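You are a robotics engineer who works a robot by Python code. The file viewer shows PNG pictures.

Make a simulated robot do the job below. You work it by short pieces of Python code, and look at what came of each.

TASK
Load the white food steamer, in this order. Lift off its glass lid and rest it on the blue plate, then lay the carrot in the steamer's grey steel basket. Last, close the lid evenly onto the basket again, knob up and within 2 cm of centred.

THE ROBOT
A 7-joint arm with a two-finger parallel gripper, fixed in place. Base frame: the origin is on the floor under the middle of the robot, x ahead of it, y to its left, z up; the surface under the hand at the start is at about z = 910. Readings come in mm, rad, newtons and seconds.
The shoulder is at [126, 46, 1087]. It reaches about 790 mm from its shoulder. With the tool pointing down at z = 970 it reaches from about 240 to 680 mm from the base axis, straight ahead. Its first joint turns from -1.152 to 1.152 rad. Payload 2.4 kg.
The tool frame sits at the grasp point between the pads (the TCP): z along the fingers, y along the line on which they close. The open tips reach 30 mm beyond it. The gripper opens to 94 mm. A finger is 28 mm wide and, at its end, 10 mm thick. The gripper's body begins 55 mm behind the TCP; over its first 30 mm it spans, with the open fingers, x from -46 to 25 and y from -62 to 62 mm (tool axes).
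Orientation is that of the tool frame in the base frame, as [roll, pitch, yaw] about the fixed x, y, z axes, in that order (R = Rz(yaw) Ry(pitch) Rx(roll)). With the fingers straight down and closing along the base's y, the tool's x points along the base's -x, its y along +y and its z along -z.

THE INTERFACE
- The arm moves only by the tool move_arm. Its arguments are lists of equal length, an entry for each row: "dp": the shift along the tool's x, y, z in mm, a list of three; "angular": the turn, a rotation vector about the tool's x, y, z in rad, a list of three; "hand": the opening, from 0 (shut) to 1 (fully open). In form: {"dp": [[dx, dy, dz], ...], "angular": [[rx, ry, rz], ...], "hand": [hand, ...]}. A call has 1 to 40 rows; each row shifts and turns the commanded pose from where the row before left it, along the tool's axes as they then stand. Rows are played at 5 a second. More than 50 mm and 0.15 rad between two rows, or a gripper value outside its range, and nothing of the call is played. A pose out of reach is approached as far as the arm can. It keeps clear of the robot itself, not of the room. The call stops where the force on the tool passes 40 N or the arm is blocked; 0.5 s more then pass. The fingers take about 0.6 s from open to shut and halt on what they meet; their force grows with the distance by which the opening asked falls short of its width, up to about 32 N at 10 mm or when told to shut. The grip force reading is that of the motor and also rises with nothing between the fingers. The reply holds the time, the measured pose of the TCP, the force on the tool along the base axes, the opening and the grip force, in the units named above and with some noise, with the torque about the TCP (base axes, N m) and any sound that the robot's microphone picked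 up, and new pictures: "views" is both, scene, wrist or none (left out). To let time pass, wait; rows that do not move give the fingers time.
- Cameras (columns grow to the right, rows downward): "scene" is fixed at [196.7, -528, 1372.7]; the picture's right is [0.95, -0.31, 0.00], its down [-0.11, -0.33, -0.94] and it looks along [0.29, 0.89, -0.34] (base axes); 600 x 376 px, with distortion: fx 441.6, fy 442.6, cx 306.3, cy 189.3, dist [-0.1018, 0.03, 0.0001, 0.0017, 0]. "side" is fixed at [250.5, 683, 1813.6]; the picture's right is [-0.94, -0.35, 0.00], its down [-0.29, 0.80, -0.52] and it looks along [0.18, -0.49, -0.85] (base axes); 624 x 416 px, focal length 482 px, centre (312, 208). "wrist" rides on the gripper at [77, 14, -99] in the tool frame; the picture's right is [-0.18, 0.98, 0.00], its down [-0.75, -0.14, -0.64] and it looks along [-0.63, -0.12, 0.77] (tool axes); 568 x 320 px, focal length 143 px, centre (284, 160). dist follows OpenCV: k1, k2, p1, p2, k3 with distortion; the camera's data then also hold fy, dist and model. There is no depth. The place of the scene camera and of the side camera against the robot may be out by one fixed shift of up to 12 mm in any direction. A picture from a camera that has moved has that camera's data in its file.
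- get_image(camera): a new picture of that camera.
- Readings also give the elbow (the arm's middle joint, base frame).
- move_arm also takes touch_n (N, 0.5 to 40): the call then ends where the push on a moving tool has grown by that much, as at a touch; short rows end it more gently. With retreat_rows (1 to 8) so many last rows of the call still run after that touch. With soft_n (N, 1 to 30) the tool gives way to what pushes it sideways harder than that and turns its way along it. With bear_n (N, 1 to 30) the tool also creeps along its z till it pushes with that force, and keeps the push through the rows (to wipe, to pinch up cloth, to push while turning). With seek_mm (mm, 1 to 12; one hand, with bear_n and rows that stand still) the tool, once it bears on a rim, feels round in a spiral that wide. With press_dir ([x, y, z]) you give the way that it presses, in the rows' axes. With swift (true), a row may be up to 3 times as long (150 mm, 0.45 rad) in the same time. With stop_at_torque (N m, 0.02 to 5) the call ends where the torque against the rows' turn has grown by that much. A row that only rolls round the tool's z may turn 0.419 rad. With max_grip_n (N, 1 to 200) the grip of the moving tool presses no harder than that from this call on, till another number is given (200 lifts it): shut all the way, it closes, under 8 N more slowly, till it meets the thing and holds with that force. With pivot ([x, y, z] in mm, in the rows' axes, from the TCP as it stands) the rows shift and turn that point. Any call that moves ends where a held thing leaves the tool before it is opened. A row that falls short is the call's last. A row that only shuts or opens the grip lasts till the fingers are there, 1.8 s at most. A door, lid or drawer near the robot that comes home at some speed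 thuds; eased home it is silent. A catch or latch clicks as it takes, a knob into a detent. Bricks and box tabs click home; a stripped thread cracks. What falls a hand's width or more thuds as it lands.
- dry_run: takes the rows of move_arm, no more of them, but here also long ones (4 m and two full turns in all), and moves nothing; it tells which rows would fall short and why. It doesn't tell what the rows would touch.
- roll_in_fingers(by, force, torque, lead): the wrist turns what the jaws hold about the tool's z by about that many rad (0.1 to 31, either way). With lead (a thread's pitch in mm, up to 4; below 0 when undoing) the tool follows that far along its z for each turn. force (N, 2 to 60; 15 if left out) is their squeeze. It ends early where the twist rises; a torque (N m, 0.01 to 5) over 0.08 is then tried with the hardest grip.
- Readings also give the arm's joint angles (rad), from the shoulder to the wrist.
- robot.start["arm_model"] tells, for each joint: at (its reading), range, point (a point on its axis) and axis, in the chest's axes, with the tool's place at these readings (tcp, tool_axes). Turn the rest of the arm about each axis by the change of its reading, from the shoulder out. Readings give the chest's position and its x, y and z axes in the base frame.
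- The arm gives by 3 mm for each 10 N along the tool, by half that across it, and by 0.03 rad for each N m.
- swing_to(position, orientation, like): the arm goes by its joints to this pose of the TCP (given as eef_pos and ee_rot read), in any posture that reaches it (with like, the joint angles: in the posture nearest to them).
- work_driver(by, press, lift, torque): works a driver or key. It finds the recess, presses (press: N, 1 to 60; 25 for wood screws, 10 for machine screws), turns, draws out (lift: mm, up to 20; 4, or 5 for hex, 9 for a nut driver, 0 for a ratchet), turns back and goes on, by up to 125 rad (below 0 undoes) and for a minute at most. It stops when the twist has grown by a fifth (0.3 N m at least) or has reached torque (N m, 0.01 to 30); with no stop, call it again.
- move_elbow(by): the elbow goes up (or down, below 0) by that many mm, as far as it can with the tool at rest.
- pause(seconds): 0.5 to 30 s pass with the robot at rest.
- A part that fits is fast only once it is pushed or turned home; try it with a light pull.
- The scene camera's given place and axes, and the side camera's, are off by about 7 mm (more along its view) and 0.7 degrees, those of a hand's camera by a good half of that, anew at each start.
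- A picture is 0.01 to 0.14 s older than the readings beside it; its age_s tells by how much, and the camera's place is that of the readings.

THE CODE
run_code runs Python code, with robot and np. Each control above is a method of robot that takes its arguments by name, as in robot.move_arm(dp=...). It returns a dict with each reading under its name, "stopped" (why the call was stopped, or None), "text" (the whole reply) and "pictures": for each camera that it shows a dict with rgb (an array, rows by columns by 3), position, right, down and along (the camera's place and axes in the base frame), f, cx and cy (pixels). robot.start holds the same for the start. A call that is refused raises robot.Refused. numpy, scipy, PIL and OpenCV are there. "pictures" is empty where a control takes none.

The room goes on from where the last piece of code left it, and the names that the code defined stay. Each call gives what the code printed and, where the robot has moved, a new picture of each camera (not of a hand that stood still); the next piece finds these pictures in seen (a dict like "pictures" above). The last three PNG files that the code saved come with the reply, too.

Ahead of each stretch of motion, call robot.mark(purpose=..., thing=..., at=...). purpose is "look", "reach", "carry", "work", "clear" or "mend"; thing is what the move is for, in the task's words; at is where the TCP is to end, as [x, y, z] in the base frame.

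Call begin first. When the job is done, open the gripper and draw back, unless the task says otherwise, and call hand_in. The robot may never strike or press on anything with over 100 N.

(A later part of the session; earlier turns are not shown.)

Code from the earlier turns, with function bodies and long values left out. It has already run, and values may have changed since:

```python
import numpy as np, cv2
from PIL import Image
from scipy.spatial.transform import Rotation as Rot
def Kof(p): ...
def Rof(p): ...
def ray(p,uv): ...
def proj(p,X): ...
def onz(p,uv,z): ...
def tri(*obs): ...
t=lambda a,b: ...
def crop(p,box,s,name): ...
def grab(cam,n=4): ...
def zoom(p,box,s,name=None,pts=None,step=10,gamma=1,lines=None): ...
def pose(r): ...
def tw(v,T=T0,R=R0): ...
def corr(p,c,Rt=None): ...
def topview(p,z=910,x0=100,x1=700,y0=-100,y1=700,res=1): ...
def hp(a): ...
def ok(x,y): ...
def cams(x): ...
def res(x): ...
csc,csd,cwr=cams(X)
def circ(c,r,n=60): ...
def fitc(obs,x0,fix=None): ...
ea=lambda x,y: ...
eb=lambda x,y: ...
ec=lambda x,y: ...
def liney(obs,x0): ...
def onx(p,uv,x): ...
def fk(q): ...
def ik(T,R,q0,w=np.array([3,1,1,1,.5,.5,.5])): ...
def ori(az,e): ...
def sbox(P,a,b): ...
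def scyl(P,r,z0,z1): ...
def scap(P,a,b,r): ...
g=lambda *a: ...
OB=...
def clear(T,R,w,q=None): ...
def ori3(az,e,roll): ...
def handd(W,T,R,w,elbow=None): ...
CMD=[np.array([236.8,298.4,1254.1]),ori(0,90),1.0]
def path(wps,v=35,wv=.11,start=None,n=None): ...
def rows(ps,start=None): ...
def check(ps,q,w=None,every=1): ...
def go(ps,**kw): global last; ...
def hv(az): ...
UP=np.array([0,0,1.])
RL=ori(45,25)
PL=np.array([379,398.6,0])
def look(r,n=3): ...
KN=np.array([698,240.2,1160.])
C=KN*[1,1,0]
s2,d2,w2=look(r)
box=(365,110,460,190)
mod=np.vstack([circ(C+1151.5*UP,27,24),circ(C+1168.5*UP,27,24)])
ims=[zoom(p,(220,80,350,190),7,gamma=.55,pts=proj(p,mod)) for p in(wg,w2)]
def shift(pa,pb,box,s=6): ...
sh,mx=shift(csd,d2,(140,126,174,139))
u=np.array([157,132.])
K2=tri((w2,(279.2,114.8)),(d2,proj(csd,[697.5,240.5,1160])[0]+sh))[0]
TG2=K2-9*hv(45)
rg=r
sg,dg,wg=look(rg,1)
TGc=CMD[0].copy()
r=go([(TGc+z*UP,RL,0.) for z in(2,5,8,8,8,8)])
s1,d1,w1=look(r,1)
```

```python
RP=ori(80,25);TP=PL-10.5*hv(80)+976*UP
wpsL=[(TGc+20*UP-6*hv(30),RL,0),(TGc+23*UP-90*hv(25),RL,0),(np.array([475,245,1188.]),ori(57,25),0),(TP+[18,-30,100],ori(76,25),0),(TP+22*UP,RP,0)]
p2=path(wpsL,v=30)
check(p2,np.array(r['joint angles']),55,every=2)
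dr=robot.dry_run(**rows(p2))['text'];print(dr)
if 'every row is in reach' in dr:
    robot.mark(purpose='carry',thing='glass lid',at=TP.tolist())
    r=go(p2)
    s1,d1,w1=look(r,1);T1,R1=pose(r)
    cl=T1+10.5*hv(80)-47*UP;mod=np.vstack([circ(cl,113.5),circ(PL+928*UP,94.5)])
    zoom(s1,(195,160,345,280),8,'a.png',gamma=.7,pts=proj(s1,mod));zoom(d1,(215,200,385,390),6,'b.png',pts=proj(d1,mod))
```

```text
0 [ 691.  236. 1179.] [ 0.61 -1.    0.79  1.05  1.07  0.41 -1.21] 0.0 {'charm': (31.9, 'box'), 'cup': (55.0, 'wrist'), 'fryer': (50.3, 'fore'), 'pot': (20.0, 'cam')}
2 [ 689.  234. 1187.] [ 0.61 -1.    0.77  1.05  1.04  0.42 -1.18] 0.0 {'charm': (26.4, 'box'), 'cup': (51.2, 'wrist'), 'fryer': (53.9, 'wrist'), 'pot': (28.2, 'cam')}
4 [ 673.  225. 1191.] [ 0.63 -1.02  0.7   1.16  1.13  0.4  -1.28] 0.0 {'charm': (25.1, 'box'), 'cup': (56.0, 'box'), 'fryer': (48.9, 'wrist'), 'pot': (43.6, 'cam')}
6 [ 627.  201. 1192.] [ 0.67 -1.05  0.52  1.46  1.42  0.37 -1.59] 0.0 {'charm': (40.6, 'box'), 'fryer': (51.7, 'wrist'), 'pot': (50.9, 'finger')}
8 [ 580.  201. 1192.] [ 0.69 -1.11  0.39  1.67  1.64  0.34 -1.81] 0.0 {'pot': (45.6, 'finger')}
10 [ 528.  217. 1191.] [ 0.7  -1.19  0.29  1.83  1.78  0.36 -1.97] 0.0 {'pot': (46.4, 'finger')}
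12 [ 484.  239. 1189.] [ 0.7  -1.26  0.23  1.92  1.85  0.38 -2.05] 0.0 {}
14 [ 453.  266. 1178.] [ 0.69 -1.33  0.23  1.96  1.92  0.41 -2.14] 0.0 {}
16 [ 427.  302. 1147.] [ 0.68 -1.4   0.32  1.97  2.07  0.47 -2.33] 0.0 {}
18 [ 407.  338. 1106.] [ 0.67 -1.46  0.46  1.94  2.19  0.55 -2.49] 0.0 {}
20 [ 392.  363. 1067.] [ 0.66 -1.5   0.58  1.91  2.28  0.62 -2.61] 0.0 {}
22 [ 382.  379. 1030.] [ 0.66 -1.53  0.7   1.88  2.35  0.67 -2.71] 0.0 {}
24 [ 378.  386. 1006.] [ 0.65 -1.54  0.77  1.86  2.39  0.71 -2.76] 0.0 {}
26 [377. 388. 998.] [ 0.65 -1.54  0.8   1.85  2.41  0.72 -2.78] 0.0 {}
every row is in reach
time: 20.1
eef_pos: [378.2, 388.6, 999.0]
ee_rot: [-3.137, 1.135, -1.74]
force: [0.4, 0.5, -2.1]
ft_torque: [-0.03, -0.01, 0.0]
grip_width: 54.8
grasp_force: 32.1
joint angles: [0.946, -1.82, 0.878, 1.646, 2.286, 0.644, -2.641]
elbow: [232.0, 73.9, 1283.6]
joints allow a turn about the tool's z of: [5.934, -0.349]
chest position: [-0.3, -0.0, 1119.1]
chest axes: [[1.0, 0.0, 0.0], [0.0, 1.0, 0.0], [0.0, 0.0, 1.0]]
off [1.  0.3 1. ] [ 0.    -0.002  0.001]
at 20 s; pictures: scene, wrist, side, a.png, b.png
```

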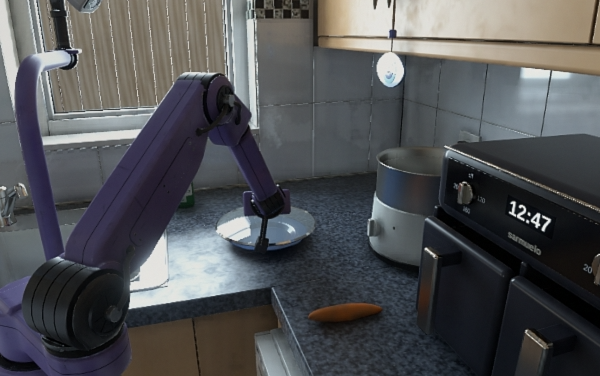

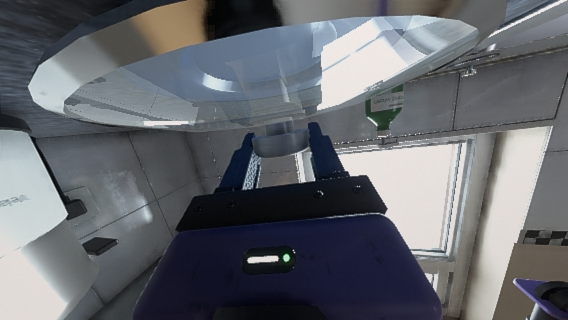

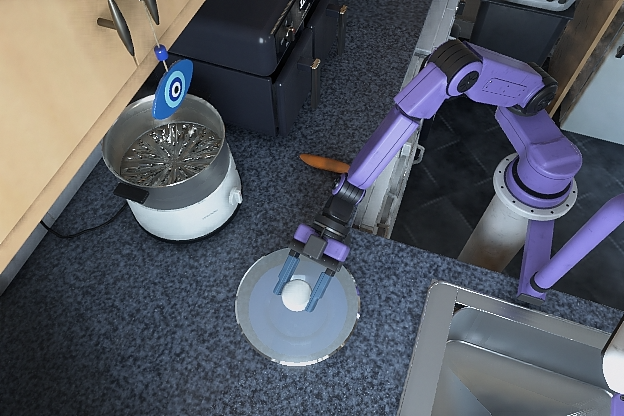

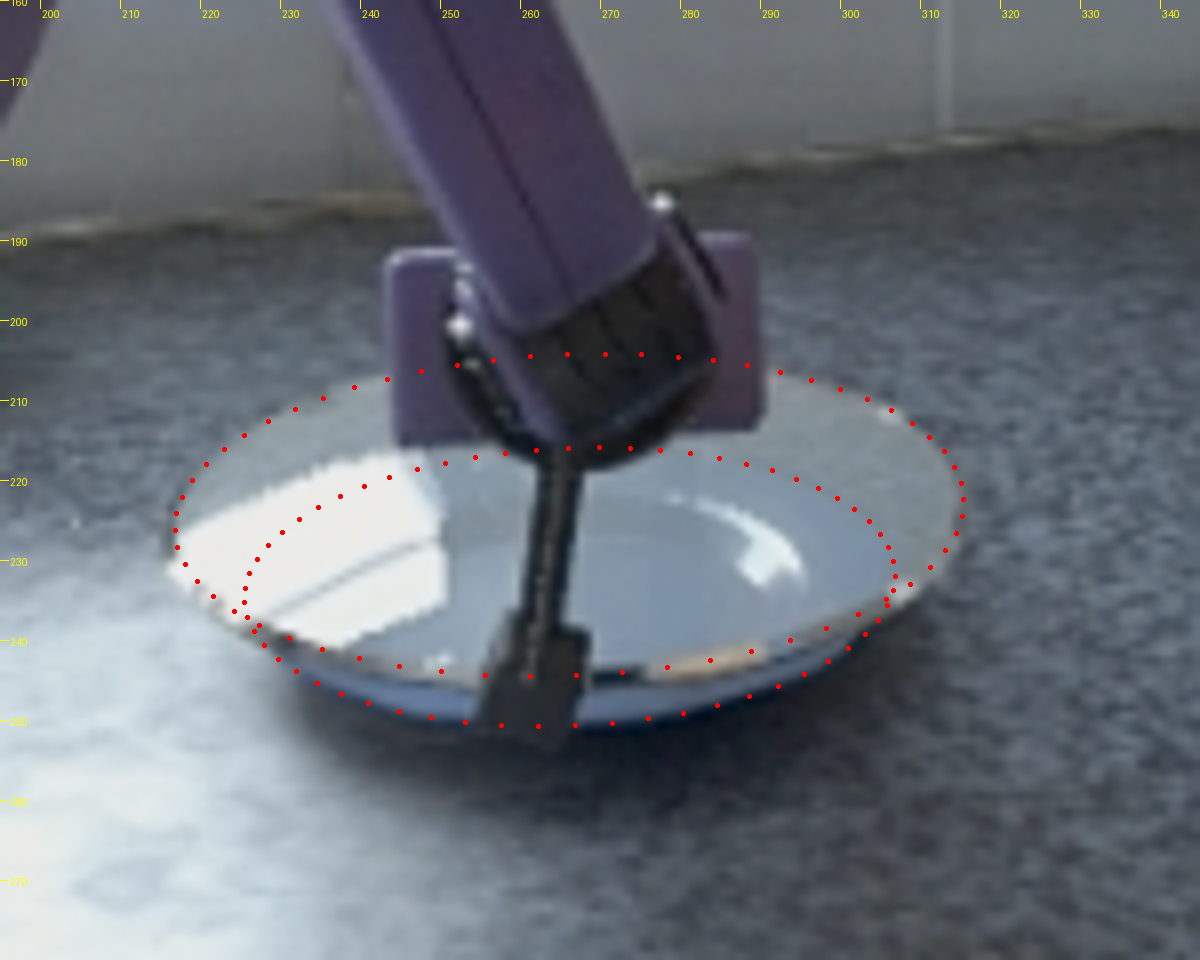

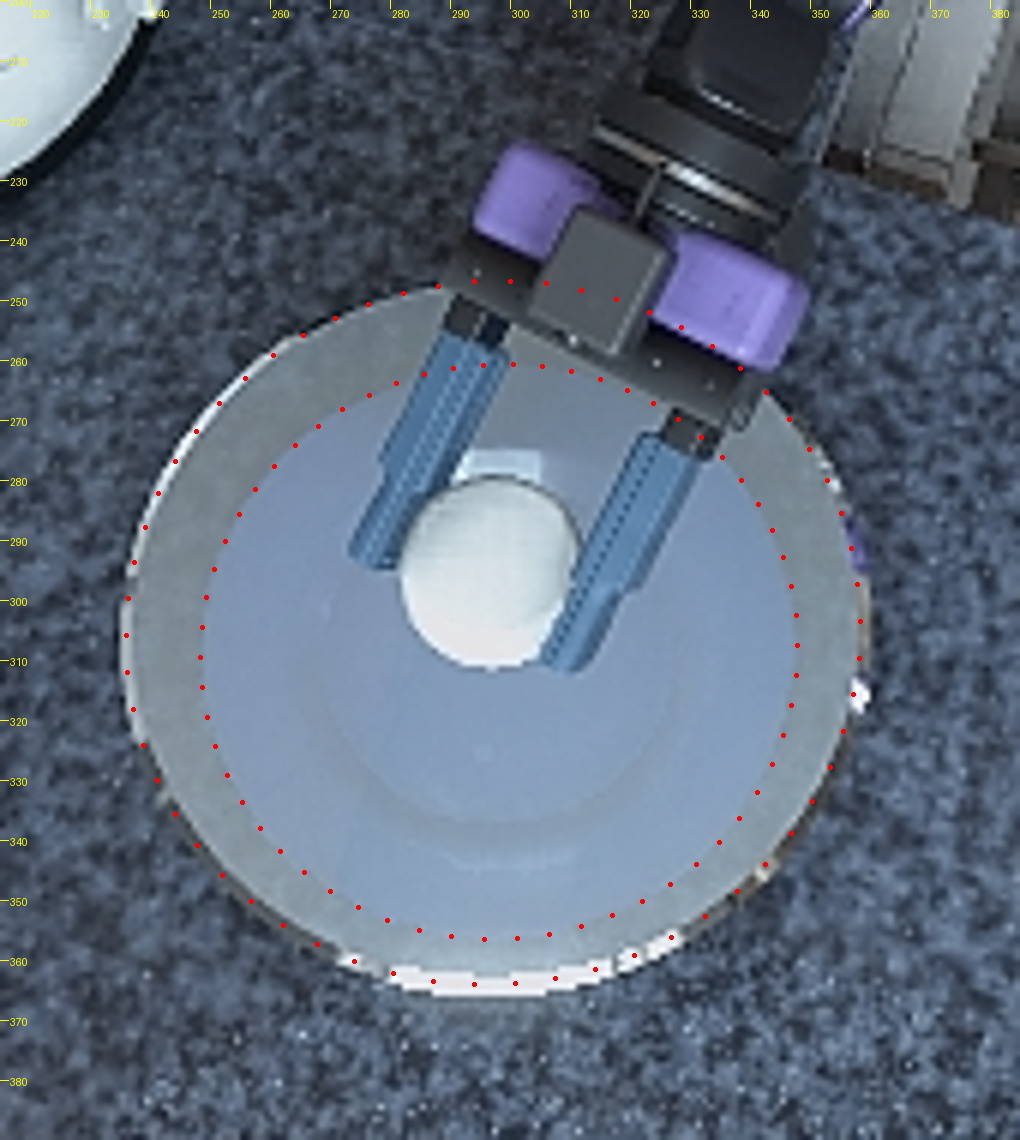

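```python
T=CMD[0].copy()
r=go([(T-z*UP,RP,0.) for z in(5,10,14,17,19.5,21.5,23.5,25.5,27.5,29.5,31.5)],touch_n=2.2)
```

```text
time: 21.7
eef_pos: [378.5, 389.8, 982.0]
ee_rot: [-3.135, 1.136, -1.741]
force: [0.5, 0.1, -1.0]
ft_torque: [-0.07, 0.05, 0.0]
grip_width: 54.8
grasp_force: 31.9
joint angles: [0.953, -1.827, 0.923, 1.628, 2.318, 0.665, -2.677]
elbow: [237.7, 82.1, 1275.4]
joints allow a turn about the tool's z of: [5.934, -0.349]
chest position: [-0.3, -0.0, 1119.1]
chest axes: [[1.0, 0.0, 0.0], [0.0, 1.0, 0.0], [0.0, 0.0, 1.0]]
stopped in row 5: the force on the tool changed by as much as was asked; the commanded pose now lies on the row's line, as far along as the tool got
off [ 1.3  1.5 15.5] [ 0.001 -0.003 -0.002]
at 22 s; pictures: scene, wrist, side
```

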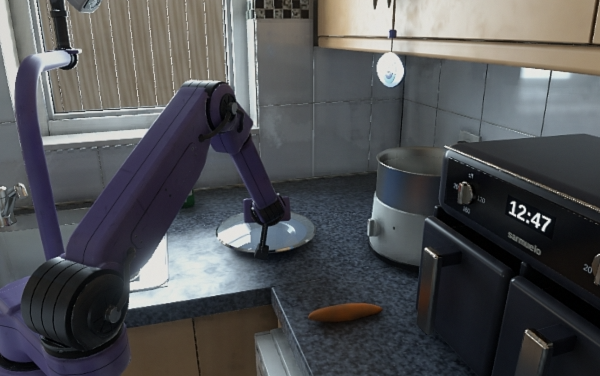

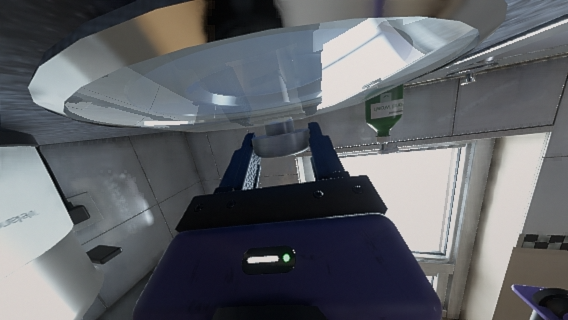

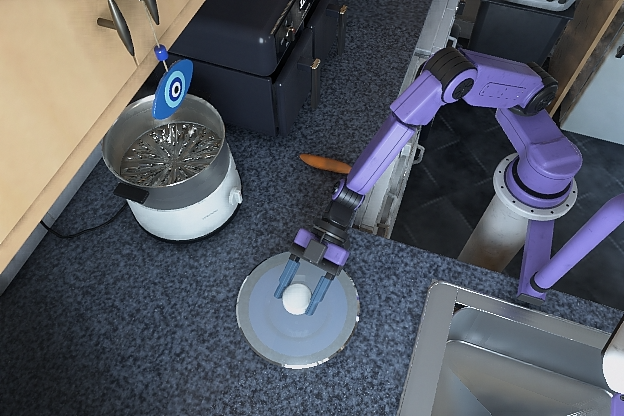

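```python
CMD[:]=[np.r_[T[:2],982.0],RP,0.]
def go(ps,**kw):
    global last
    st=tuple(CMD);r=robot.move_arm(**rows(ps),**kw);last=r
    T,R=pose(r)
    if r['stopped'] is None: CMD[:]=list(ps[-1])
    else:
        al=[st]+list(ps);best=None
        for a,b in zip(al[:-1],al[1:]):
            d=b[0]-a[0];s=np.clip((T-a[0])@d/max(d@d,1e-9),0,1);p=a[0]+s*d;e=np.linalg.norm(p-T)
            if best is None or e<best[0]: best=(e,p,a[1]@Rot.from_rotvec(s*Rot.from_matrix(a[1].T@b[1]).as_rotvec()).as_matrix(),b[2])
        CMD[:]=list(best[1:])
    print('\n'.join(l for l in r['text'].split('\n') if not l.startswith('chest')));print('off',(T-CMD[0]).round(1),Rot.from_matrix(R@CMD[1].T).as_rotvec());return r
Tq=CMD[0]-1.2*UP
r=go([(Tq,RP,0.)]*4)
if r['mean force'][2]>-1.0:
    TPc=CMD[0].copy();TPm,RPm=pose(r)
    robot.mark(purpose='clear',thing='glass lid',at=(TPm-50*hv(80)+45*UP).tolist())
    r=go([(Tq,RP,.8)])
```

```text
time: 22.5
eef_pos: [378.4, 389.5, 982.0]
ee_rot: [-3.135, 1.136, -1.741]
force: [0.6, 2.4, 2.4]
mean force: [0.83, 1.54, 1.44]
ft_torque: [0.03, 0.02, 0.01]
grip_width: 54.8
grasp_force: 32.1
joint angles: [0.955, -1.829, 0.923, 1.63, 2.318, 0.665, -2.679]
elbow: [237.7, 82.1, 1275.4]
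joints allow a turn about the tool's z of: [5.934, -0.349]
off [1.2 1.2 1.2] [ 0.001 -0.003 -0.002]
time: 23.5
eef_pos: [378.4, 389.3, 982.1]
ee_rot: [-3.135, 1.134, -1.741]
force: [-0.1, 0.4, -0.2]
mean force: [-0.05, -0.04, -0.69]
ft_torque: [0.02, -0.01, -0.05]
grip_width: 75.4
grasp_force: 0.0
joint angles: [0.955, -1.829, 0.922, 1.63, 2.318, 0.663, -2.677]
elbow: [237.7, 82.1, 1275.4]
joints allow a turn about the tool's z of: [5.934, -0.349]
off [1.2 1.  1.3] [-0.001 -0.003 -0.002]
at 24 s; pictures: scene, wrist, side
```

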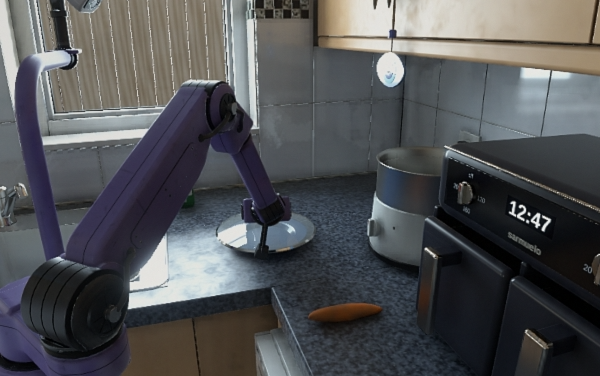

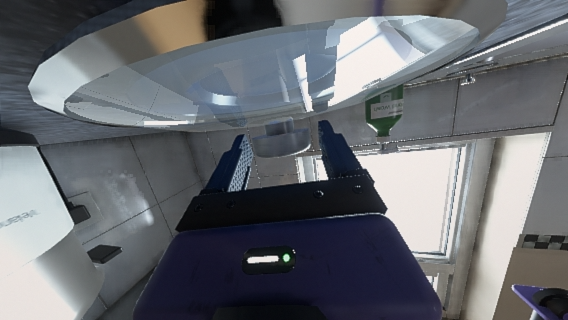

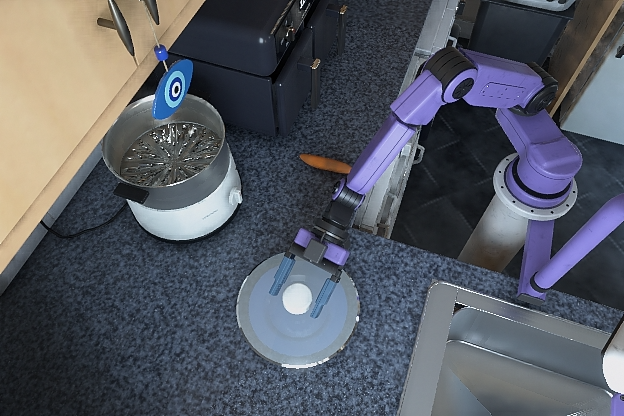

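```python
s1,d1,wP=look(r,3);dP=d1;sP=s1
B=np.array([697.5,240.5,0])
mod=np.vstack([circ(B+1119*UP,112),circ(B+1043*UP,104),[B+1041*UP]])
zoom(d1,(90,80,250,220),8,'a.png',pts=proj(d1,mod));zoom(s1,(365,130,460,220),10,'b.png',pts=proj(s1,mod[:60]),gamma=.7)
def cmask(p,box):
    a=p['rgb'].astype(float);m=(a[...,0]-a[...,2])>(.25*a[...,0]+4);mm=np.zeros_like(m);mm[box[1]:box[3],box[0]:box[2]]=1;v,u=np.nonzero(m&mm);return np.c_[u,v]+.5
m1=cmask(csc,(300,295,390,330));m2=cmask(csd,(290,145,360,180))
CC=tri((csc,m1.mean(0)),(csd,m2.mean(0)));print(CC)
for p,m in((csd,m2),(csc,m1)):
    W=np.array([onz(p,u,CC[0][2]) for u in m]);c=W.mean(0);V=np.linalg.svd(W-c,full_matrices=False)[2];print(c,np.degrees(np.arctan(V[0,1]/V[0,0])),np.ptp((W-c)@V.T,axis=0))
    for x in range(375,510,15):
        s=W[abs(W[:,0]-x)<4]; 
        if len(s): print('  ',x,s[:,1].mean().round(1),np.ptp(s[:,1]).round(1))
```

```text
(array([438.4,  59.3, 920.4]), [0.0, 0.0])
[438.592  59.229 920.4  ] 1.3482950663845523 [129.363  38.503   0.   ]
   375 58.5 12.1
   390 57.6 26.9
   405 58.5 34.5
   420 58.2 35.8
   435 59.9 36.6
   450 60.8 36.6
   465 60.6 35.9
   480 60.2 29.9
   495 58.2 20.4
[438.715  59.37  920.4  ] -5.634206200667604 [127.087  50.749   0.   ]
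   375 65.1 8.4
   390 65.2 29.6
   405 61.7 43.6
   420 59.6 49.0
   435 58.1 49.2
   450 59.1 48.0
   465 58.2 43.8
   480 56.7 39.7
   495 54.0 25.8
at 24 s; pictures: a.png, b.png
```

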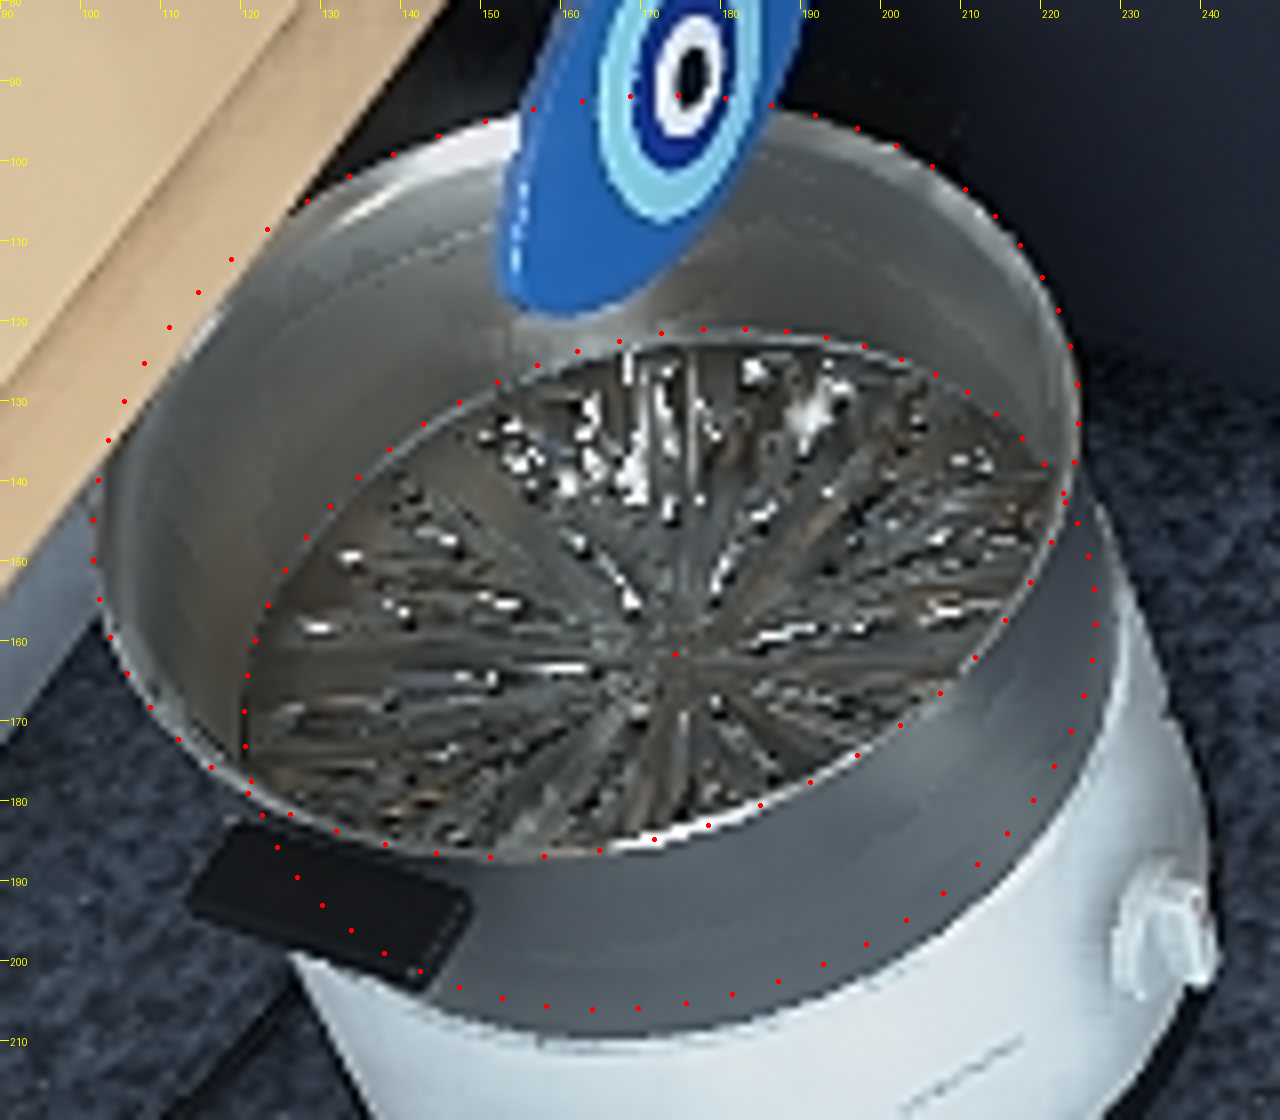

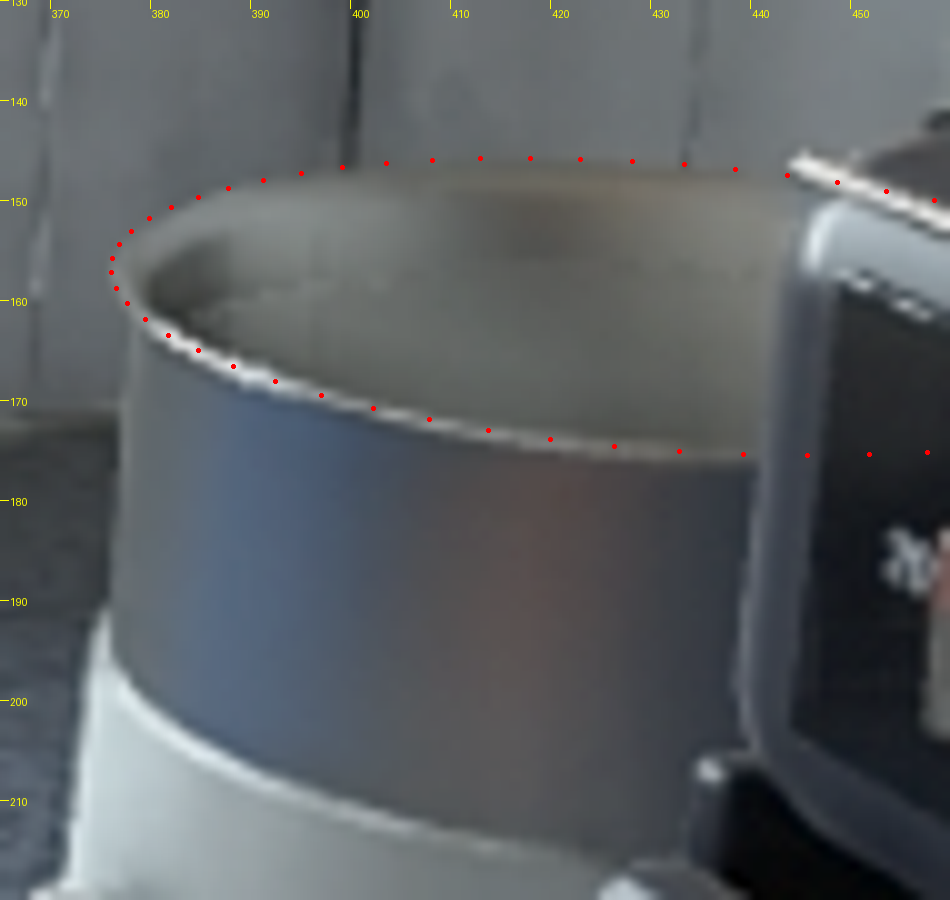

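```python
def zscan(pa,pb,x,y,h=25,zs=np.arange(895,925,1.)):
    v=[]
    for z in zs:
        a=hp(topview(pa,z,x-h-10,x+h+10,y-h-10,y+h+10))[10:-10,10:-10];b=hp(topview(pb,z,x-h-10,x+h+10,y-h-10,y+h+10))[10:-10,10:-10]
        v.append(np.corrcoef(a.ravel(),b.ravel())[0,1])
    return zs[np.argmax(v)],round(max(v),2)
for x,y in[(400,-30),(460,-30),(420,-150),(400,130),(480,130),(400,240),(500,240),(530,450)]: print(x,y,zscan(csc,csd,x,y))
OB['pot']=np.vstack([circ([697.5,240.5,z],r,160) for z,r in[(1120,112),(1120,106),(1105,105),(1105,111),(1090,105),(1090,111),(1075,105),(1060,104),(1000,118),(950,122)]]+[g(np.arange(670,726,5),[105,115,125],[1112])])
from scipy.optimize import minimize
def cpose(cx,cy,cz,az,e,ep,hx=0):
    # carrot centre in tool frame
    R=ori(az,e);Rp=ori(0,ep);tz=30*np.sin(np.radians(ep))+14*np.cos(np.radians(ep))+3-14
    off=np.array([hx,0,-tz])@Rp;ax=np.array([1.,0,0])@Rp
    return np.array([cx,cy,cz])-R@off,R,R@ax
def cclear(cx,cy,cz,az,e,ep,hx,w=32):
    T,R,ax=cpose(cx,cy,cz,az,e,ep,hx);W=T-198*R[:,2];el=W-270*np.r_[W[:2]/np.hypot(*W[:2]),-.12]
    c={k:handd(v,T,R,w,el) for k,v in OB.items()};cc=np.array([cx,cy,cz])
    c['car']=(round(float(min(scap(OB['pot'],cc-40*ax,cc+40*ax,15).min(),scap(OB['pot'],cc-59*ax,cc+59*ax,9).min())),1),'')
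    c['reach']=(round(590-np.hypot(np.hypot(*W[:2])-134,W[2]-1087)),'')
    return c
for ep in(55,60,65,70):
    hx=8
    f=lambda x:-min(v[0] for v in cclear(x[0],x[1],1056,x[2],ep,ep,hx,50).values())
    s=minimize(f,[690,235,50],method='Nelder-Mead',options=dict(initial_simplex=np.array([690,235,50])+np.vstack([np.zeros(3),10*np.eye(3)])));print('ep',ep,s.x.round(),cclear(s.x[0],s.x[1],1056,s.x[2],ep,ep,hx,50))
    az=s.x[2]
    for z in(1085,1115,1140):
        f=lambda x:-min(v[0] for v in cclear(x[0],x[1],z,az,x[2],ep,hx).values())+.15*abs(x[2]-ep)
        s2=minimize(f,[690,235,50],method='Nelder-Mead',options=dict(initial_simplex=np.array([685,230,ep-12])+np.vstack([np.zeros(3),8*np.eye(3)])));print('   z',z,s2.x.round(),cclear(s2.x[0],s2.x[1],z,az,s2.x[2],ep,hx))
```

```text
400 -30 (np.float64(910.0), np.float64(0.98))
460 -30 (np.float64(910.0), np.float64(0.98))
numpy/lib/_function_base_impl.py:3065: RuntimeWarning: invalid value encountered in divide
  c /= stddev[:, None]
numpy/lib/_function_base_impl.py:3066: RuntimeWarning: invalid value encountered in divide
  c /= stddev[None, :]
420 -150 (np.float64(895.0), np.float64(nan))
400 130 (np.float64(910.0), np.float64(0.94))
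480 130 (np.float64(910.0), np.float64(0.97))
400 240 (np.float64(910.0), np.float64(0.93))
500 240 (np.float64(910.0), np.float64(0.96))
530 450 (np.float64(910.0), np.float64(0.89))
ep 55 [692. 235.  49.] {'charm': (48.9, 'wrist'), 'cup': (51.8, 'wrist'), 'fryer': (65.1, 'fore'), 'pot': (14.7, 'cam'), 'car': (28.6, ''), 'reach': (72, '')}
   z 1085 [690. 232.  54.] {'charm': (41.1, 'wrist'), 'cup': (26.4, 'wrist'), 'fryer': (74.5, 'fore'), 'pot': (26.4, 'body'), 'car': (26.5, ''), 'reach': (67, '')}
   z 1115 [686. 244.  45.] {'charm': (44.7, 'ring'), 'cup': (32.1, 'wrist'), 'fryer': (73.0, 'fore'), 'pot': (33.4, 'cam'), 'car': (32.1, ''), 'reach': (88, '')}
   z 1140 [690. 243.  36.] {'charm': (37.2, 'box'), 'cup': (37.2, 'wrist'), 'fryer': (60.2, 'wrist'), 'pot': (37.4, 'cam'), 'car': (37.2, ''), 'reach': (100, '')}
ep 60 [690. 230.  54.] {'charm': (44.7, 'wrist'), 'cup': (40.6, 'wrist'), 'fryer': (67.5, 'fore'), 'pot': (17.0, 'cam'), 'car': (23.6, ''), 'reach': (55, '')}
   z 1085 [692. 234.  54.] {'charm': (49.6, 'wrist'), 'cup': (25.8, 'wrist'), 'fryer': (66.8, 'fore'), 'pot': (25.8, 'body'), 'car': (28.9, ''), 'reach': (62, '')}
   z 1115 [679. 250.  44.] {'charm': (47.2, 'box'), 'cup': (33.5, 'wrist'), 'fryer': (66.0, 'wrist'), 'pot': (33.5, 'cam'), 'car': (33.5, ''), 'reach': (89, '')}
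   z 1140 [686. 243.  35.] {'charm': (42.4, 'box'), 'cup': (37.4, 'wrist'), 'fryer': (45.9, 'wrist'), 'pot': (37.4, 'cam'), 'car': (37.9, ''), 'reach': (99, '')}
ep 65 [689. 227.  58.] {'charm': (39.6, 'wrist'), 'cup': (32.6, 'wrist'), 'fryer': (74.0, 'fore'), 'pot': (19.8, 'body'), 'car': (20.3, ''), 'reach': (39, '')}
   z 1085 [694. 235.  54.] {'charm': (55.4, 'wrist'), 'cup': (25.4, 'wrist'), 'fryer': (62.2, 'fore'), 'pot': (25.4, 'cam'), 'car': (31.4, ''), 'reach': (55, '')}
   z 1115 [669. 261.  45.] {'charm': (41.8, 'box'), 'cup': (32.8, 'wrist'), 'fryer': (71.3, 'fore'), 'pot': (33.0, 'body'), 'car': (32.8, ''), 'reach': (88, '')}
   z 1140 [689. 243.  34.] {'charm': (49.0, 'box'), 'cup': (34.4, 'wrist'), 'fryer': (36.2, 'wrist'), 'pot': (34.4, 'cam'), 'car': (42.5, ''), 'reach': (91, '')}
ep 70 [686. 230.  65.] {'charm': (31.8, 'fore'), 'cup': (26.0, 'wrist'), 'fryer': (77.2, 'cam'), 'pot': (21.6, 'cam'), 'car': (21.6, ''), 'reach': (22, '')}
   z 1085 [693. 237.  54.] {'charm': (61.7, 'wrist'), 'cup': (24.9, 'wrist'), 'fryer': (59.0, 'fore'), 'pot': (24.9, 'cam'), 'car': (34.4, ''), 'reach': (44, '')}
   z 1115 [693. 239.  41.] {'charm': (70.0, 'box'), 'cup': (30.2, 'wrist'), 'fryer': (31.7, 'wrist'), 'pot': (30.2, 'body'), 'car': (40.9, ''), 'reach': (65, '')}
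   z 1140 [681. 218.  64.] {'charm': (23.4, 'body'), 'cup': (-27.5, 'wrist'), 'fryer': (57.3, 'cam'), 'pot': (55.3, 'finger'), 'car': (15.3, ''), 'reach': (13, '')}
at 24 s; pictures: none, as the robot has not moved
```

```python
EP=65;RC=ori(0,EP);CAR=np.array([438.5,59.3,921]);TC=np.array([CAR[0]-8,CAR[1],945.5])
LIDc=TPm+10.5*hv(80)
OB['lid']=np.vstack([circ([LIDc[0],LIDc[1],z],rr,80) for z,rr in[(937,116),(945,80),(951,50),(963,27.5),(980,27.5),(980,14)]])
preC=TC-50*RC[:,2]
p3=path([(TPc-32*hv(80)+40*UP,ori(79,30),.8),(np.array([385,235,1045.]),ori(52,62),.75),(np.array([395,110,1030.]),ori(14,70),.7),(preC,RC,.7)],v=35,wv=.115)
q=check(p3,np.array(r['joint angles']))
print(robot.dry_run(**rows(p3))['text'])
coff=(CAR-TC)@RC;cax=np.array([1.,0,0])@RC
def cw(c,az,e,h=0): R=ori(az,e);return (np.array(c,float)-R@coff,R,h)
wpsC=[cw([436,70,1000],5,65),cw([480,150,1135],35,52),cw([600,190,1168],50,42),cw([678,224,1155],52,40),cw([688,233,1115],53,45),cw([691,233,1085],55,54),cw([689,228,1066],57,63)]
p4=path(wpsC,start=(TC,RC,0),v=30)
q=check(p4,q,32)
for T,R,h in p4[8:]:
    c=T+R@coff;a=R@cax;print(c.round(),round(min(scap(OB['pot'],c-40*a,c+40*a,15).min(),scap(OB['pot'],c-59*a,c+59*a,9).min())),end='; ')
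print(robot.dry_run(**rows(p3[1::2]+[(TC,RC,.7)]+p4[1::2]+[cw([689,228,1050],57,65)]))['text'])
```

```text
0 [377. 387. 983.] [ 0.96 -1.83  0.92  1.64  2.32  0.66 -2.68] 0.0 {'lid': (6.5, 'finger')}
1 [376. 383. 989.] [ 0.96 -1.83  0.89  1.66  2.3   0.65 -2.66] 0.0 {'lid': (8.7, 'finger')}
2 [374. 377. 999.] [ 0.96 -1.83  0.84  1.69  2.27  0.63 -2.63] 0.0 {'lid': (8.3, 'finger')}
3 [ 372.  367. 1012.] [ 0.96 -1.82  0.78  1.73  2.22  0.59 -2.58] 0.0 {'lid': (12.2, 'finger')}
4 [ 372.  355. 1022.] [ 0.97 -1.81  0.73  1.77  2.15  0.55 -2.52] 0.0 {'lid': (23.6, 'finger')}
5 [ 372.  340. 1027.] [ 0.97 -1.81  0.67  1.8   2.06  0.48 -2.41] 0.0 {'lid': (32.6, 'finger')}
6 [ 374.  324. 1032.] [ 0.96 -1.8   0.61  1.82  1.9   0.39 -2.23] 0.0 {'lid': (43.5, 'finger')}
7 [ 376.  308. 1037.] [ 0.95 -1.79  0.56  1.84  1.62  0.29 -1.9 ] 0.0 {'lid': (54.2, 'finger')}
8 [ 378.  291. 1040.] [ 0.93 -1.77  0.51  1.85  1.14  0.24 -1.38] 0.0 {}
9 [ 380.  274. 1043.] [ 0.92 -1.76  0.47  1.85  0.61  0.26 -0.79] 0.0 {}
10 [ 382.  257. 1044.] [ 0.92 -1.76  0.45  1.84  0.28  0.32 -0.41] 0.0 {}
11 [ 384.  240. 1045.] [ 0.92 -1.75  0.43  1.85  0.13  0.37 -0.21] 0.0 {}
12 [ 386.  223. 1045.] [ 0.92 -1.74  0.41  1.88  0.05  0.39 -0.08] 0.0 {}
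13 [ 387.  205. 1044.] [ 0.93 -1.72  0.38  1.9  -0.02  0.41  0.05] 0.0 {}
14 [ 388.  187. 1043.] [ 0.93 -1.71  0.36  1.93 -0.08  0.43  0.18] 0.0 {}
15 [ 390.  168. 1041.] [ 0.94 -1.69  0.35  1.96 -0.14  0.45  0.31] 0.0 {}
16 [ 391.  150. 1038.] [ 0.94 -1.68  0.33  1.99 -0.2   0.47  0.44] 0.0 {}
17 [ 392.  132. 1035.] [ 0.95 -1.66  0.32  2.01 -0.25  0.48  0.55] 0.0 {}
18 [ 394.  115. 1031.] [ 0.95 -1.64  0.32  2.04 -0.3   0.48  0.66] 0.0 {}
19 [ 397.   98. 1025.] [ 0.96 -1.62  0.32  2.07 -0.37  0.46  0.78] 0.0 {}
20 [ 401.   84. 1015.] [ 0.96 -1.6   0.33  2.11 -0.48  0.42  0.93] 0.0 {}
21 [ 404.   73. 1005.] [ 0.97 -1.59  0.35  2.14 -0.61  0.37  1.1 ] 0.0 {}
22 [407.  65. 997.] [ 0.97 -1.58  0.37  2.16 -0.74  0.34  1.24] 0.0 {}
23 [409.  61. 992.] [ 0.98 -1.58  0.38  2.17 -0.82  0.33  1.34] 0.0 {}
24 [409.  59. 991.] [ 0.98 -1.58  0.38  2.18 -0.85  0.32  1.38] 0.0 {}
every row is in reach
0 [430.  59. 947.] [ 0.99 -1.55  0.56  2.11 -1.16  0.25  1.67] 0.0 {}
1 [430.  59. 952.] [ 0.99 -1.55  0.54  2.11 -1.1   0.25  1.61] 0.0 {}
2 [429.  60. 960.] [ 0.99 -1.55  0.51  2.11 -1.02  0.27  1.51] 0.0 {}
3 [429.  61. 972.] [ 0.98 -1.55  0.48  2.11 -0.91  0.29  1.39] 0.0 {}
4 [428.  63. 987.] [ 0.98 -1.55  0.43  2.11 -0.78  0.31  1.25] 0.0 {}
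5 [ 428.   66. 1005.] [ 0.98 -1.54  0.39  2.09 -0.66  0.35  1.1 ] 0.0 {}
6 [ 428.   70. 1026.] [ 0.97 -1.54  0.33  2.07 -0.53  0.39  0.94] 0.0 {}
7 [ 430.   76. 1048.] [ 0.97 -1.55  0.28  2.05 -0.44  0.43  0.8 ] 0.0 {}
8 [ 433.   87. 1073.] [ 0.97 -1.55  0.24  2.01 -0.35  0.46  0.65] 0.0 {}
9 [ 439.  101. 1097.] [ 0.97 -1.55  0.21  1.96 -0.27  0.48  0.48] 0.0 {}
10 [ 447.  115. 1120.] [ 0.97 -1.55  0.2   1.9  -0.17  0.48  0.3 ] 0.0 {}
11 [ 456.  128. 1139.] [ 0.96 -1.54  0.2   1.85 -0.07  0.49  0.12] 0.0 {}
12 [ 466.  139. 1154.] [ 0.96 -1.52  0.21  1.79  0.04  0.49 -0.05] 0.0 {}
13 [ 478.  147. 1163.] [ 0.96 -1.5   0.24  1.74  0.15  0.49 -0.21] 0.0 {}
14 [ 497.  154. 1171.] [ 0.96 -1.47  0.28  1.66  0.28  0.5  -0.4 ] 0.0 {}
15 [ 521.  160. 1178.] [ 0.95 -1.42  0.35  1.56  0.41  0.54 -0.59] 0.0 {}
16 [ 547.  166. 1183.] [ 0.95 -1.38  0.43  1.44  0.52  0.58 -0.72] 0.0 {'fryer': (50.9, 'body'), 'pot': (49.3, 'finger')}
17 [ 573.  172. 1187.] [ 0.94 -1.34  0.51  1.31  0.57  0.63 -0.8 ] 0.0 {'fryer': (44.6, 'body'), 'pot': (37.8, 'finger')}
18 [ 595.  179. 1187.] [ 0.92 -1.31  0.59  1.18  0.59  0.68 -0.82] 0.0 {'charm': (55.1, 'box'), 'fryer': (50.3, 'body'), 'pot': (37.0, 'finger')}
19 [ 619.  188. 1186.] [ 0.9  -1.28  0.69  1.02  0.58  0.73 -0.8 ] 0.0 {'charm': (39.5, 'box'), 'cup': (51.0, 'box'), 'fryer': (50.3, 'cam'), 'pot': (37.5, 'finger')}
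20 [ 642.  198. 1182.] [ 0.87 -1.25  0.8   0.85  0.57  0.78 -0.78] 0.0 {'charm': (33.5, 'box'), 'cup': (45.7, 'ring'), 'fryer': (52.2, 'cam'), 'pot': (49.1, 'finger')}
21 [ 661.  206. 1177.] [ 0.84 -1.21  0.89  0.7   0.55  0.84 -0.75] 0.0 {'charm': (32.9, 'box'), 'cup': (29.4, 'wrist'), 'pot': (58.3, 'finger')}
22 [ 670.  212. 1170.] [ 0.81 -1.18  0.95  0.61  0.54  0.87 -0.74] 0.0 {'charm': (35.3, 'box'), 'cup': (22.8, 'wrist'), 'fryer': (56.2, 'fore')}
23 [ 675.  217. 1152.] [ 0.78 -1.16  1.01  0.54  0.5   0.9  -0.71] 0.0 {'charm': (44.3, 'box'), 'cup': (23.2, 'wrist'), 'fryer': (46.7, 'fore'), 'pot': (50.0, 'body')}
24 [ 679.  220. 1134.] [ 0.75 -1.13  1.07  0.46  0.46  0.96 -0.68] 0.0 {'charm': (54.5, 'body'), 'cup': (25.8, 'wrist'), 'fryer': (39.7, 'fore'), 'pot': (36.2, 'body')}
25 [ 682.  222. 1121.] [ 0.69 -1.07  1.12  0.36  0.41  1.05 -0.65] 0.0 {'cup': (25.2, 'wrist'), 'fryer': (36.4, 'fore'), 'pot': (29.0, 'body')}
26 [ 684.  223. 1111.] [ 0.6  -0.98  1.17  0.29  0.37  1.15 -0.64] 0.0 {'charm': (53.5, 'wrist'), 'cup': (23.9, 'wrist'), 'fryer': (36.2, 'fore'), 'pot': (25.3, 'body')}
27 [ 684.  223. 1103.] [ 0.53 -0.9   1.19  0.25  0.34  1.22 -0.63] 0.0 {'charm': (48.0, 'wrist'), 'cup': (23.6, 'wrist'), 'fryer': (37.8, 'fore'), 'pot': (23.4, 'body')}
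28 [ 684.  222. 1098.] [ 0.46 -0.83  1.2   0.22  0.32  1.27 -0.63] 0.0 {'charm': (43.9, 'wrist'), 'cup': (23.6, 'wrist'), 'fryer': (39.9, 'fore'), 'pot': (22.6, 'body')}
29 [ 684.  222. 1094.] [ 0.41 -0.78  1.21  0.21  0.3   1.3  -0.64] 0.0 {'charm': (41.1, 'wrist'), 'cup': (23.6, 'wrist'), 'fryer': (41.9, 'fore'), 'pot': (22.4, 'body')}
30 [ 684.  221. 1092.] [ 0.37 -0.73  1.21  0.21  0.29  1.33 -0.64] 0.0 {'charm': (39.2, 'wrist'), 'cup': (23.6, 'wrist'), 'fryer': (43.5, 'fore'), 'pot': (22.4, 'body')}
31 [ 684.  221. 1091.] [ 0.35 -0.71  1.21  0.2   0.28  1.34 -0.65] 0.0 {'charm': (38.1, 'wrist'), 'cup': (23.5, 'wrist'), 'fryer': (44.5, 'fore'), 'pot': (22.5, 'body')}
32 [ 684.  221. 1090.] [ 0.34 -0.7   1.21  0.2   0.28  1.35 -0.65] 0.0 {'charm': (37.7, 'wrist'), 'cup': (23.4, 'wrist'), 'fryer': (44.9, 'fore'), 'pot': (22.5, 'body')}
[ 442.   90. 1049.] 124; [ 449.  104. 1074.] 107; [ 457.  119. 1097.] 91; [ 467.  134. 1117.] 76; [ 477.  147. 1132.] 67; [ 489.  156. 1141.] 60; [ 508.  164. 1150.] 52; [ 532.  171. 1157.] 45; [ 558.  178. 1163.] 41; [ 583.  185. 1167.] 34; [ 606.  192. 1168.] 25; [ 630.  201. 1167.] 15; [ 653.  211. 1163.] 10; [ 671.  220. 1159.] 15; [ 681.  226. 1151.] 22; [ 685.  231. 1132.] 27; [ 688.  233. 1114.] 29; [ 690.  234. 1100.] 30; [ 691.  233. 1088.] 29; [ 691.  232. 1080.] 27; [ 690.  231. 1074.] 25; [ 690.  230. 1070.] 24; [ 689.  229. 1068.] 22; [ 689.  228. 1066.] 21; [ 689.  228. 1066.] 21; every row is in reach
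at 24 s; pictures: scene, wrist, side
```

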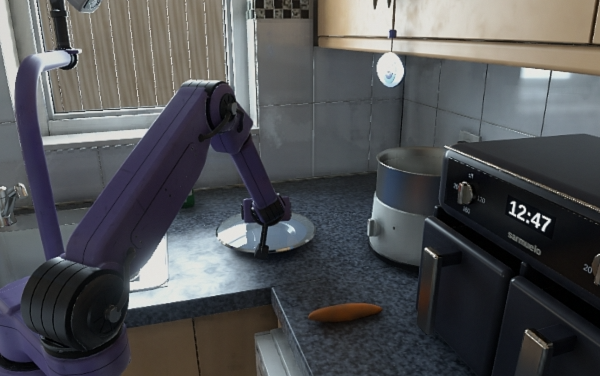

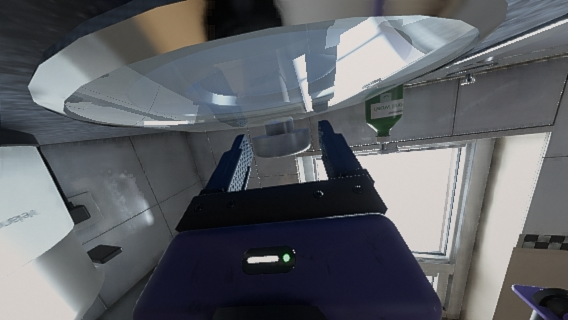

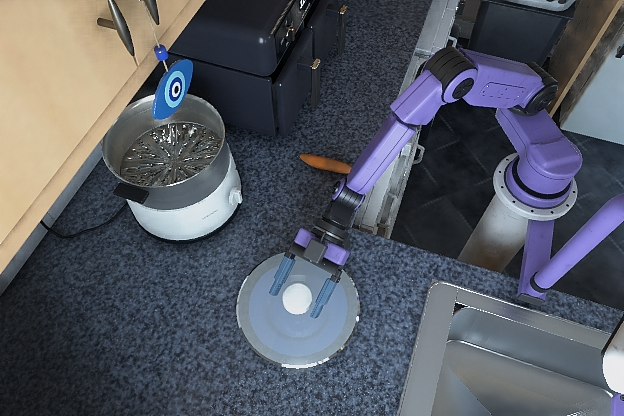

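```python
wps3=[(TPc-32*hv(80)+42*UP,ori(80,30),.8),(np.array([392,245,1050.]),ori(66,60),.75),(np.array([400,115,1030.]),ori(18,70),.7),(preC,RC,.7)]
p3=path(wps3,v=35,wv=.115)
q=check(p3,np.array(r['joint angles']),every=2)
dr=robot.dry_run(**rows(p3))['text'];print(dr)
if 'every row is in reach' in dr:
    robot.mark(purpose='reach',thing='carrot',at=TC.tolist())
    r=go(p3)
    s1,d1,w1=look(r,2);T1,R1=pose(r)
    zoom(w1,(200,60,370,200),7,'a.png',pts=proj(w1,[CAR,[373.3,60.9,925],[506.7,54.1,915.7],CAR+[0,16,0],CAR-[0,16,0]]))
```

```text
0 [377. 387. 983.] [ 0.96 -1.83  0.92  1.64  2.32  0.66 -2.68] 0.0 {'lid': (6.4, 'finger')}
2 [374. 379. 998.] [ 0.96 -1.83  0.85  1.68  2.27  0.64 -2.64] 0.0 {'lid': (8.0, 'finger')}
4 [ 372.  359. 1021.] [ 0.97 -1.81  0.74  1.75  2.14  0.57 -2.51] 0.0 {'lid': (20.7, 'finger')}
6 [ 375.  327. 1035.] [ 0.96 -1.78  0.62  1.79  1.8   0.44 -2.18] 0.0 {'lid': (44.3, 'finger')}
8 [ 384.  289. 1045.] [ 0.94 -1.74  0.52  1.79  1.04  0.36 -1.4 ] 0.0 {}
10 [ 391.  253. 1050.] [ 0.93 -1.71  0.47  1.78  0.5   0.43 -0.81] 0.0 {}
12 [ 394.  221. 1049.] [ 0.94 -1.68  0.42  1.83  0.35  0.45 -0.58] 0.0 {}
14 [ 395.  191. 1046.] [ 0.95 -1.67  0.38  1.89  0.18  0.46 -0.28] 0.0 {}
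16 [ 397.  163. 1042.] [ 0.95 -1.66  0.36  1.94 -0.    0.47  0.06] 0.0 {}
18 [ 398.  134. 1035.] [ 0.96 -1.65  0.34  1.98 -0.16  0.48  0.38] 0.0 {}
20 [ 401.  106. 1027.] [ 0.97 -1.62  0.33  2.04 -0.31  0.47  0.65] 0.0 {}
22 [ 405.   80. 1009.] [ 0.98 -1.6   0.35  2.11 -0.53  0.39  0.97] 0.0 {}
24 [408.  64. 995.] [ 0.99 -1.59  0.38  2.15 -0.75  0.34  1.26] 0.0 {}
26 [409.  59. 991.] [ 0.99 -1.59  0.39  2.17 -0.85  0.32  1.37] 0.0 {}
every row is in reach
time: 29.4
eef_pos: [409.9, 58.4, 990.4]
ee_rot: [3.141, 0.435, -3.136]
force: [0.1, 1.1, -0.5]
ft_torque: [-0.01, 0.0, -0.02]
grip_width: 66.7
grasp_force: 0.0
joint angles: [-0.473, 0.482, 0.157, 2.559, -0.572, -0.01, 0.56]
elbow: [193.2, 59.5, 1402.7]
joints allow a turn about the tool's z of: [5.76, -5.236]
off [ 0.5 -0.9 -0.4] [0.001 0.001 0.006]
at 29 s; pictures: scene, wrist, side, a.png
```

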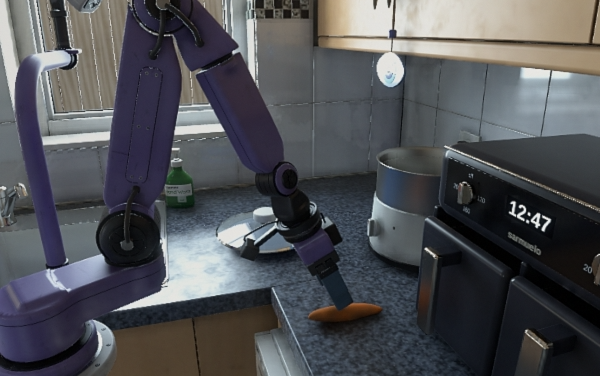

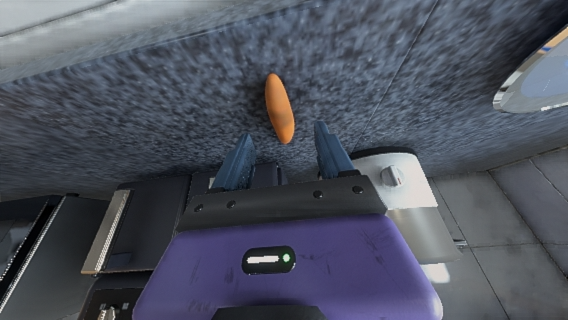

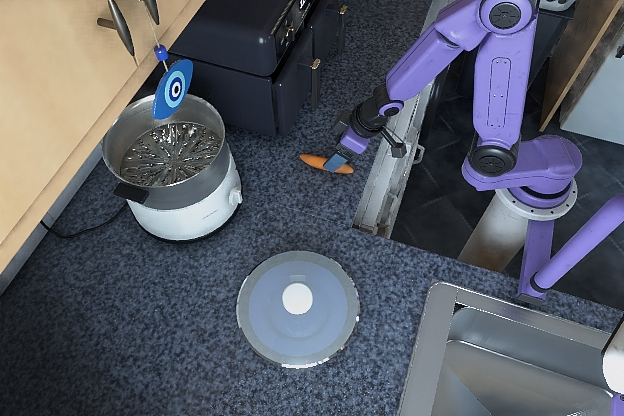

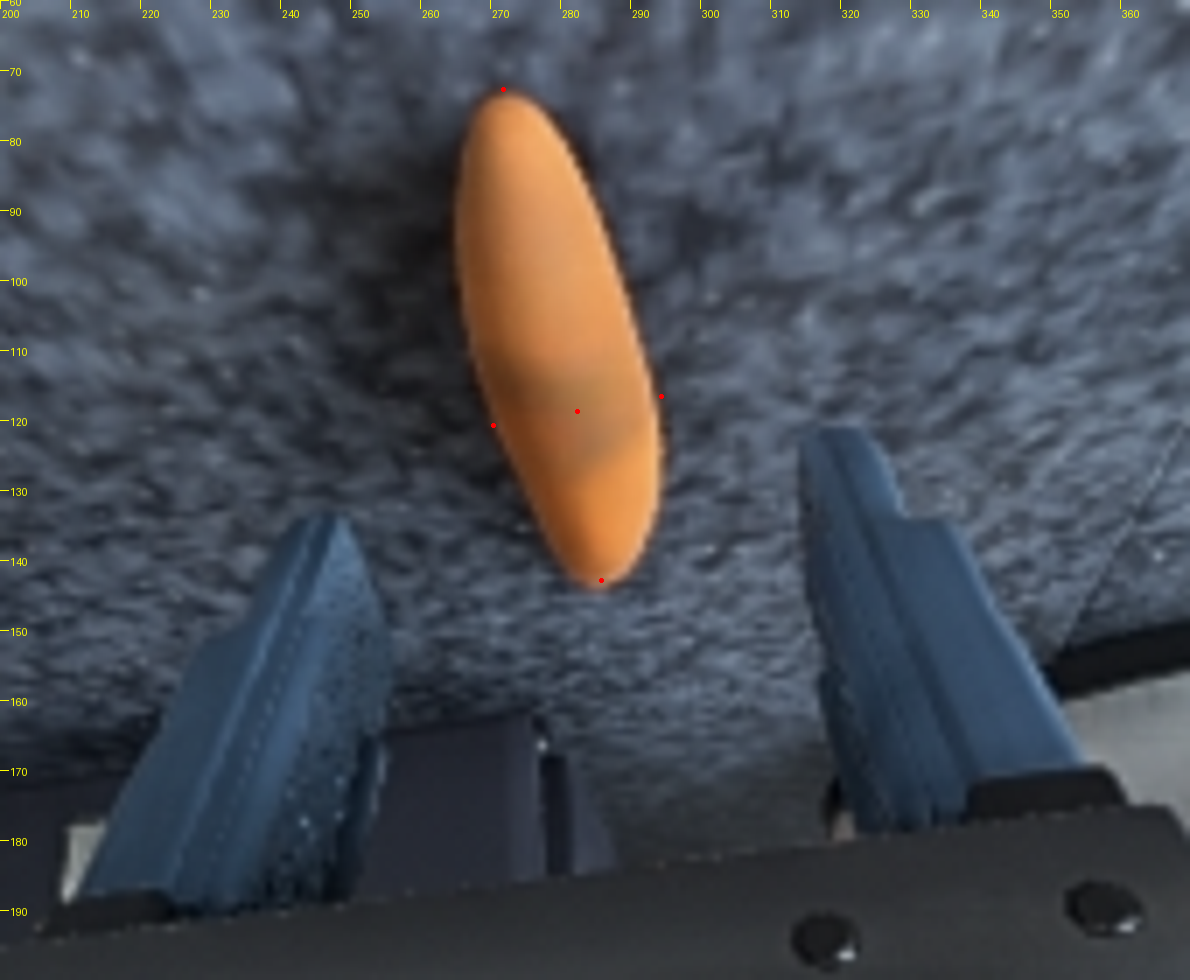

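```python
TC=np.array([430.3,59.2,945.7])
pd=path([(TC,RC,.62)],v=16)
dr=robot.dry_run(**rows(pd+p4[1::2]+[cw([689,228,1050],57,65)]))['text'];print(dr)
if 'every row is in reach' in dr:
    r=go(pd)
    if r['stopped'] is None and abs(r['force'][2])<3 and abs(r['eef_pos'][2]-945.7)<2:
        r=go([(TC,RC,0.)],max_grip_n=20);TCm,RCm=pose(r)
```

```text
every row is in reach
time: 30.9
eef_pos: [431.5, 59.8, 945.1]
ee_rot: [-3.141, 0.435, 3.136]
force: [0.2, 0.0, 0.5]
ft_torque: [0.0, 0.01, -0.02]
grip_width: 58.9
grasp_force: 0.0
joint angles: [-0.803, 0.942, 0.44, 2.384, -0.478, -0.126, 0.351]
elbow: [239.5, 74.4, 1373.0]
joints allow a turn about the tool's z of: [3.142, -4.189]
off [ 1.2  0.6 -0.6] [-0.001  0.001 -0.006]
time: 32.7
eef_pos: [431.4, 60.0, 945.8]
ee_rot: [-3.141, 0.435, 3.138]
force: [-1.2, 0.1, -0.7]
mean force: [-0.05, -0.11, -0.08]
ft_torque: [-0.01, -0.01, -0.02]
grip_width: 28.5
grasp_force: 18.3
joint angles: [-0.805, 0.948, 0.438, 2.386, -0.476, -0.127, 0.347]
elbow: [238.0, 74.2, 1373.4]
joints allow a turn about the tool's z of: [3.142, -4.189]
off [1.1 0.8 0.1] [-0.001  0.001 -0.004]
at 33 s; pictures: scene, wrist, side
```

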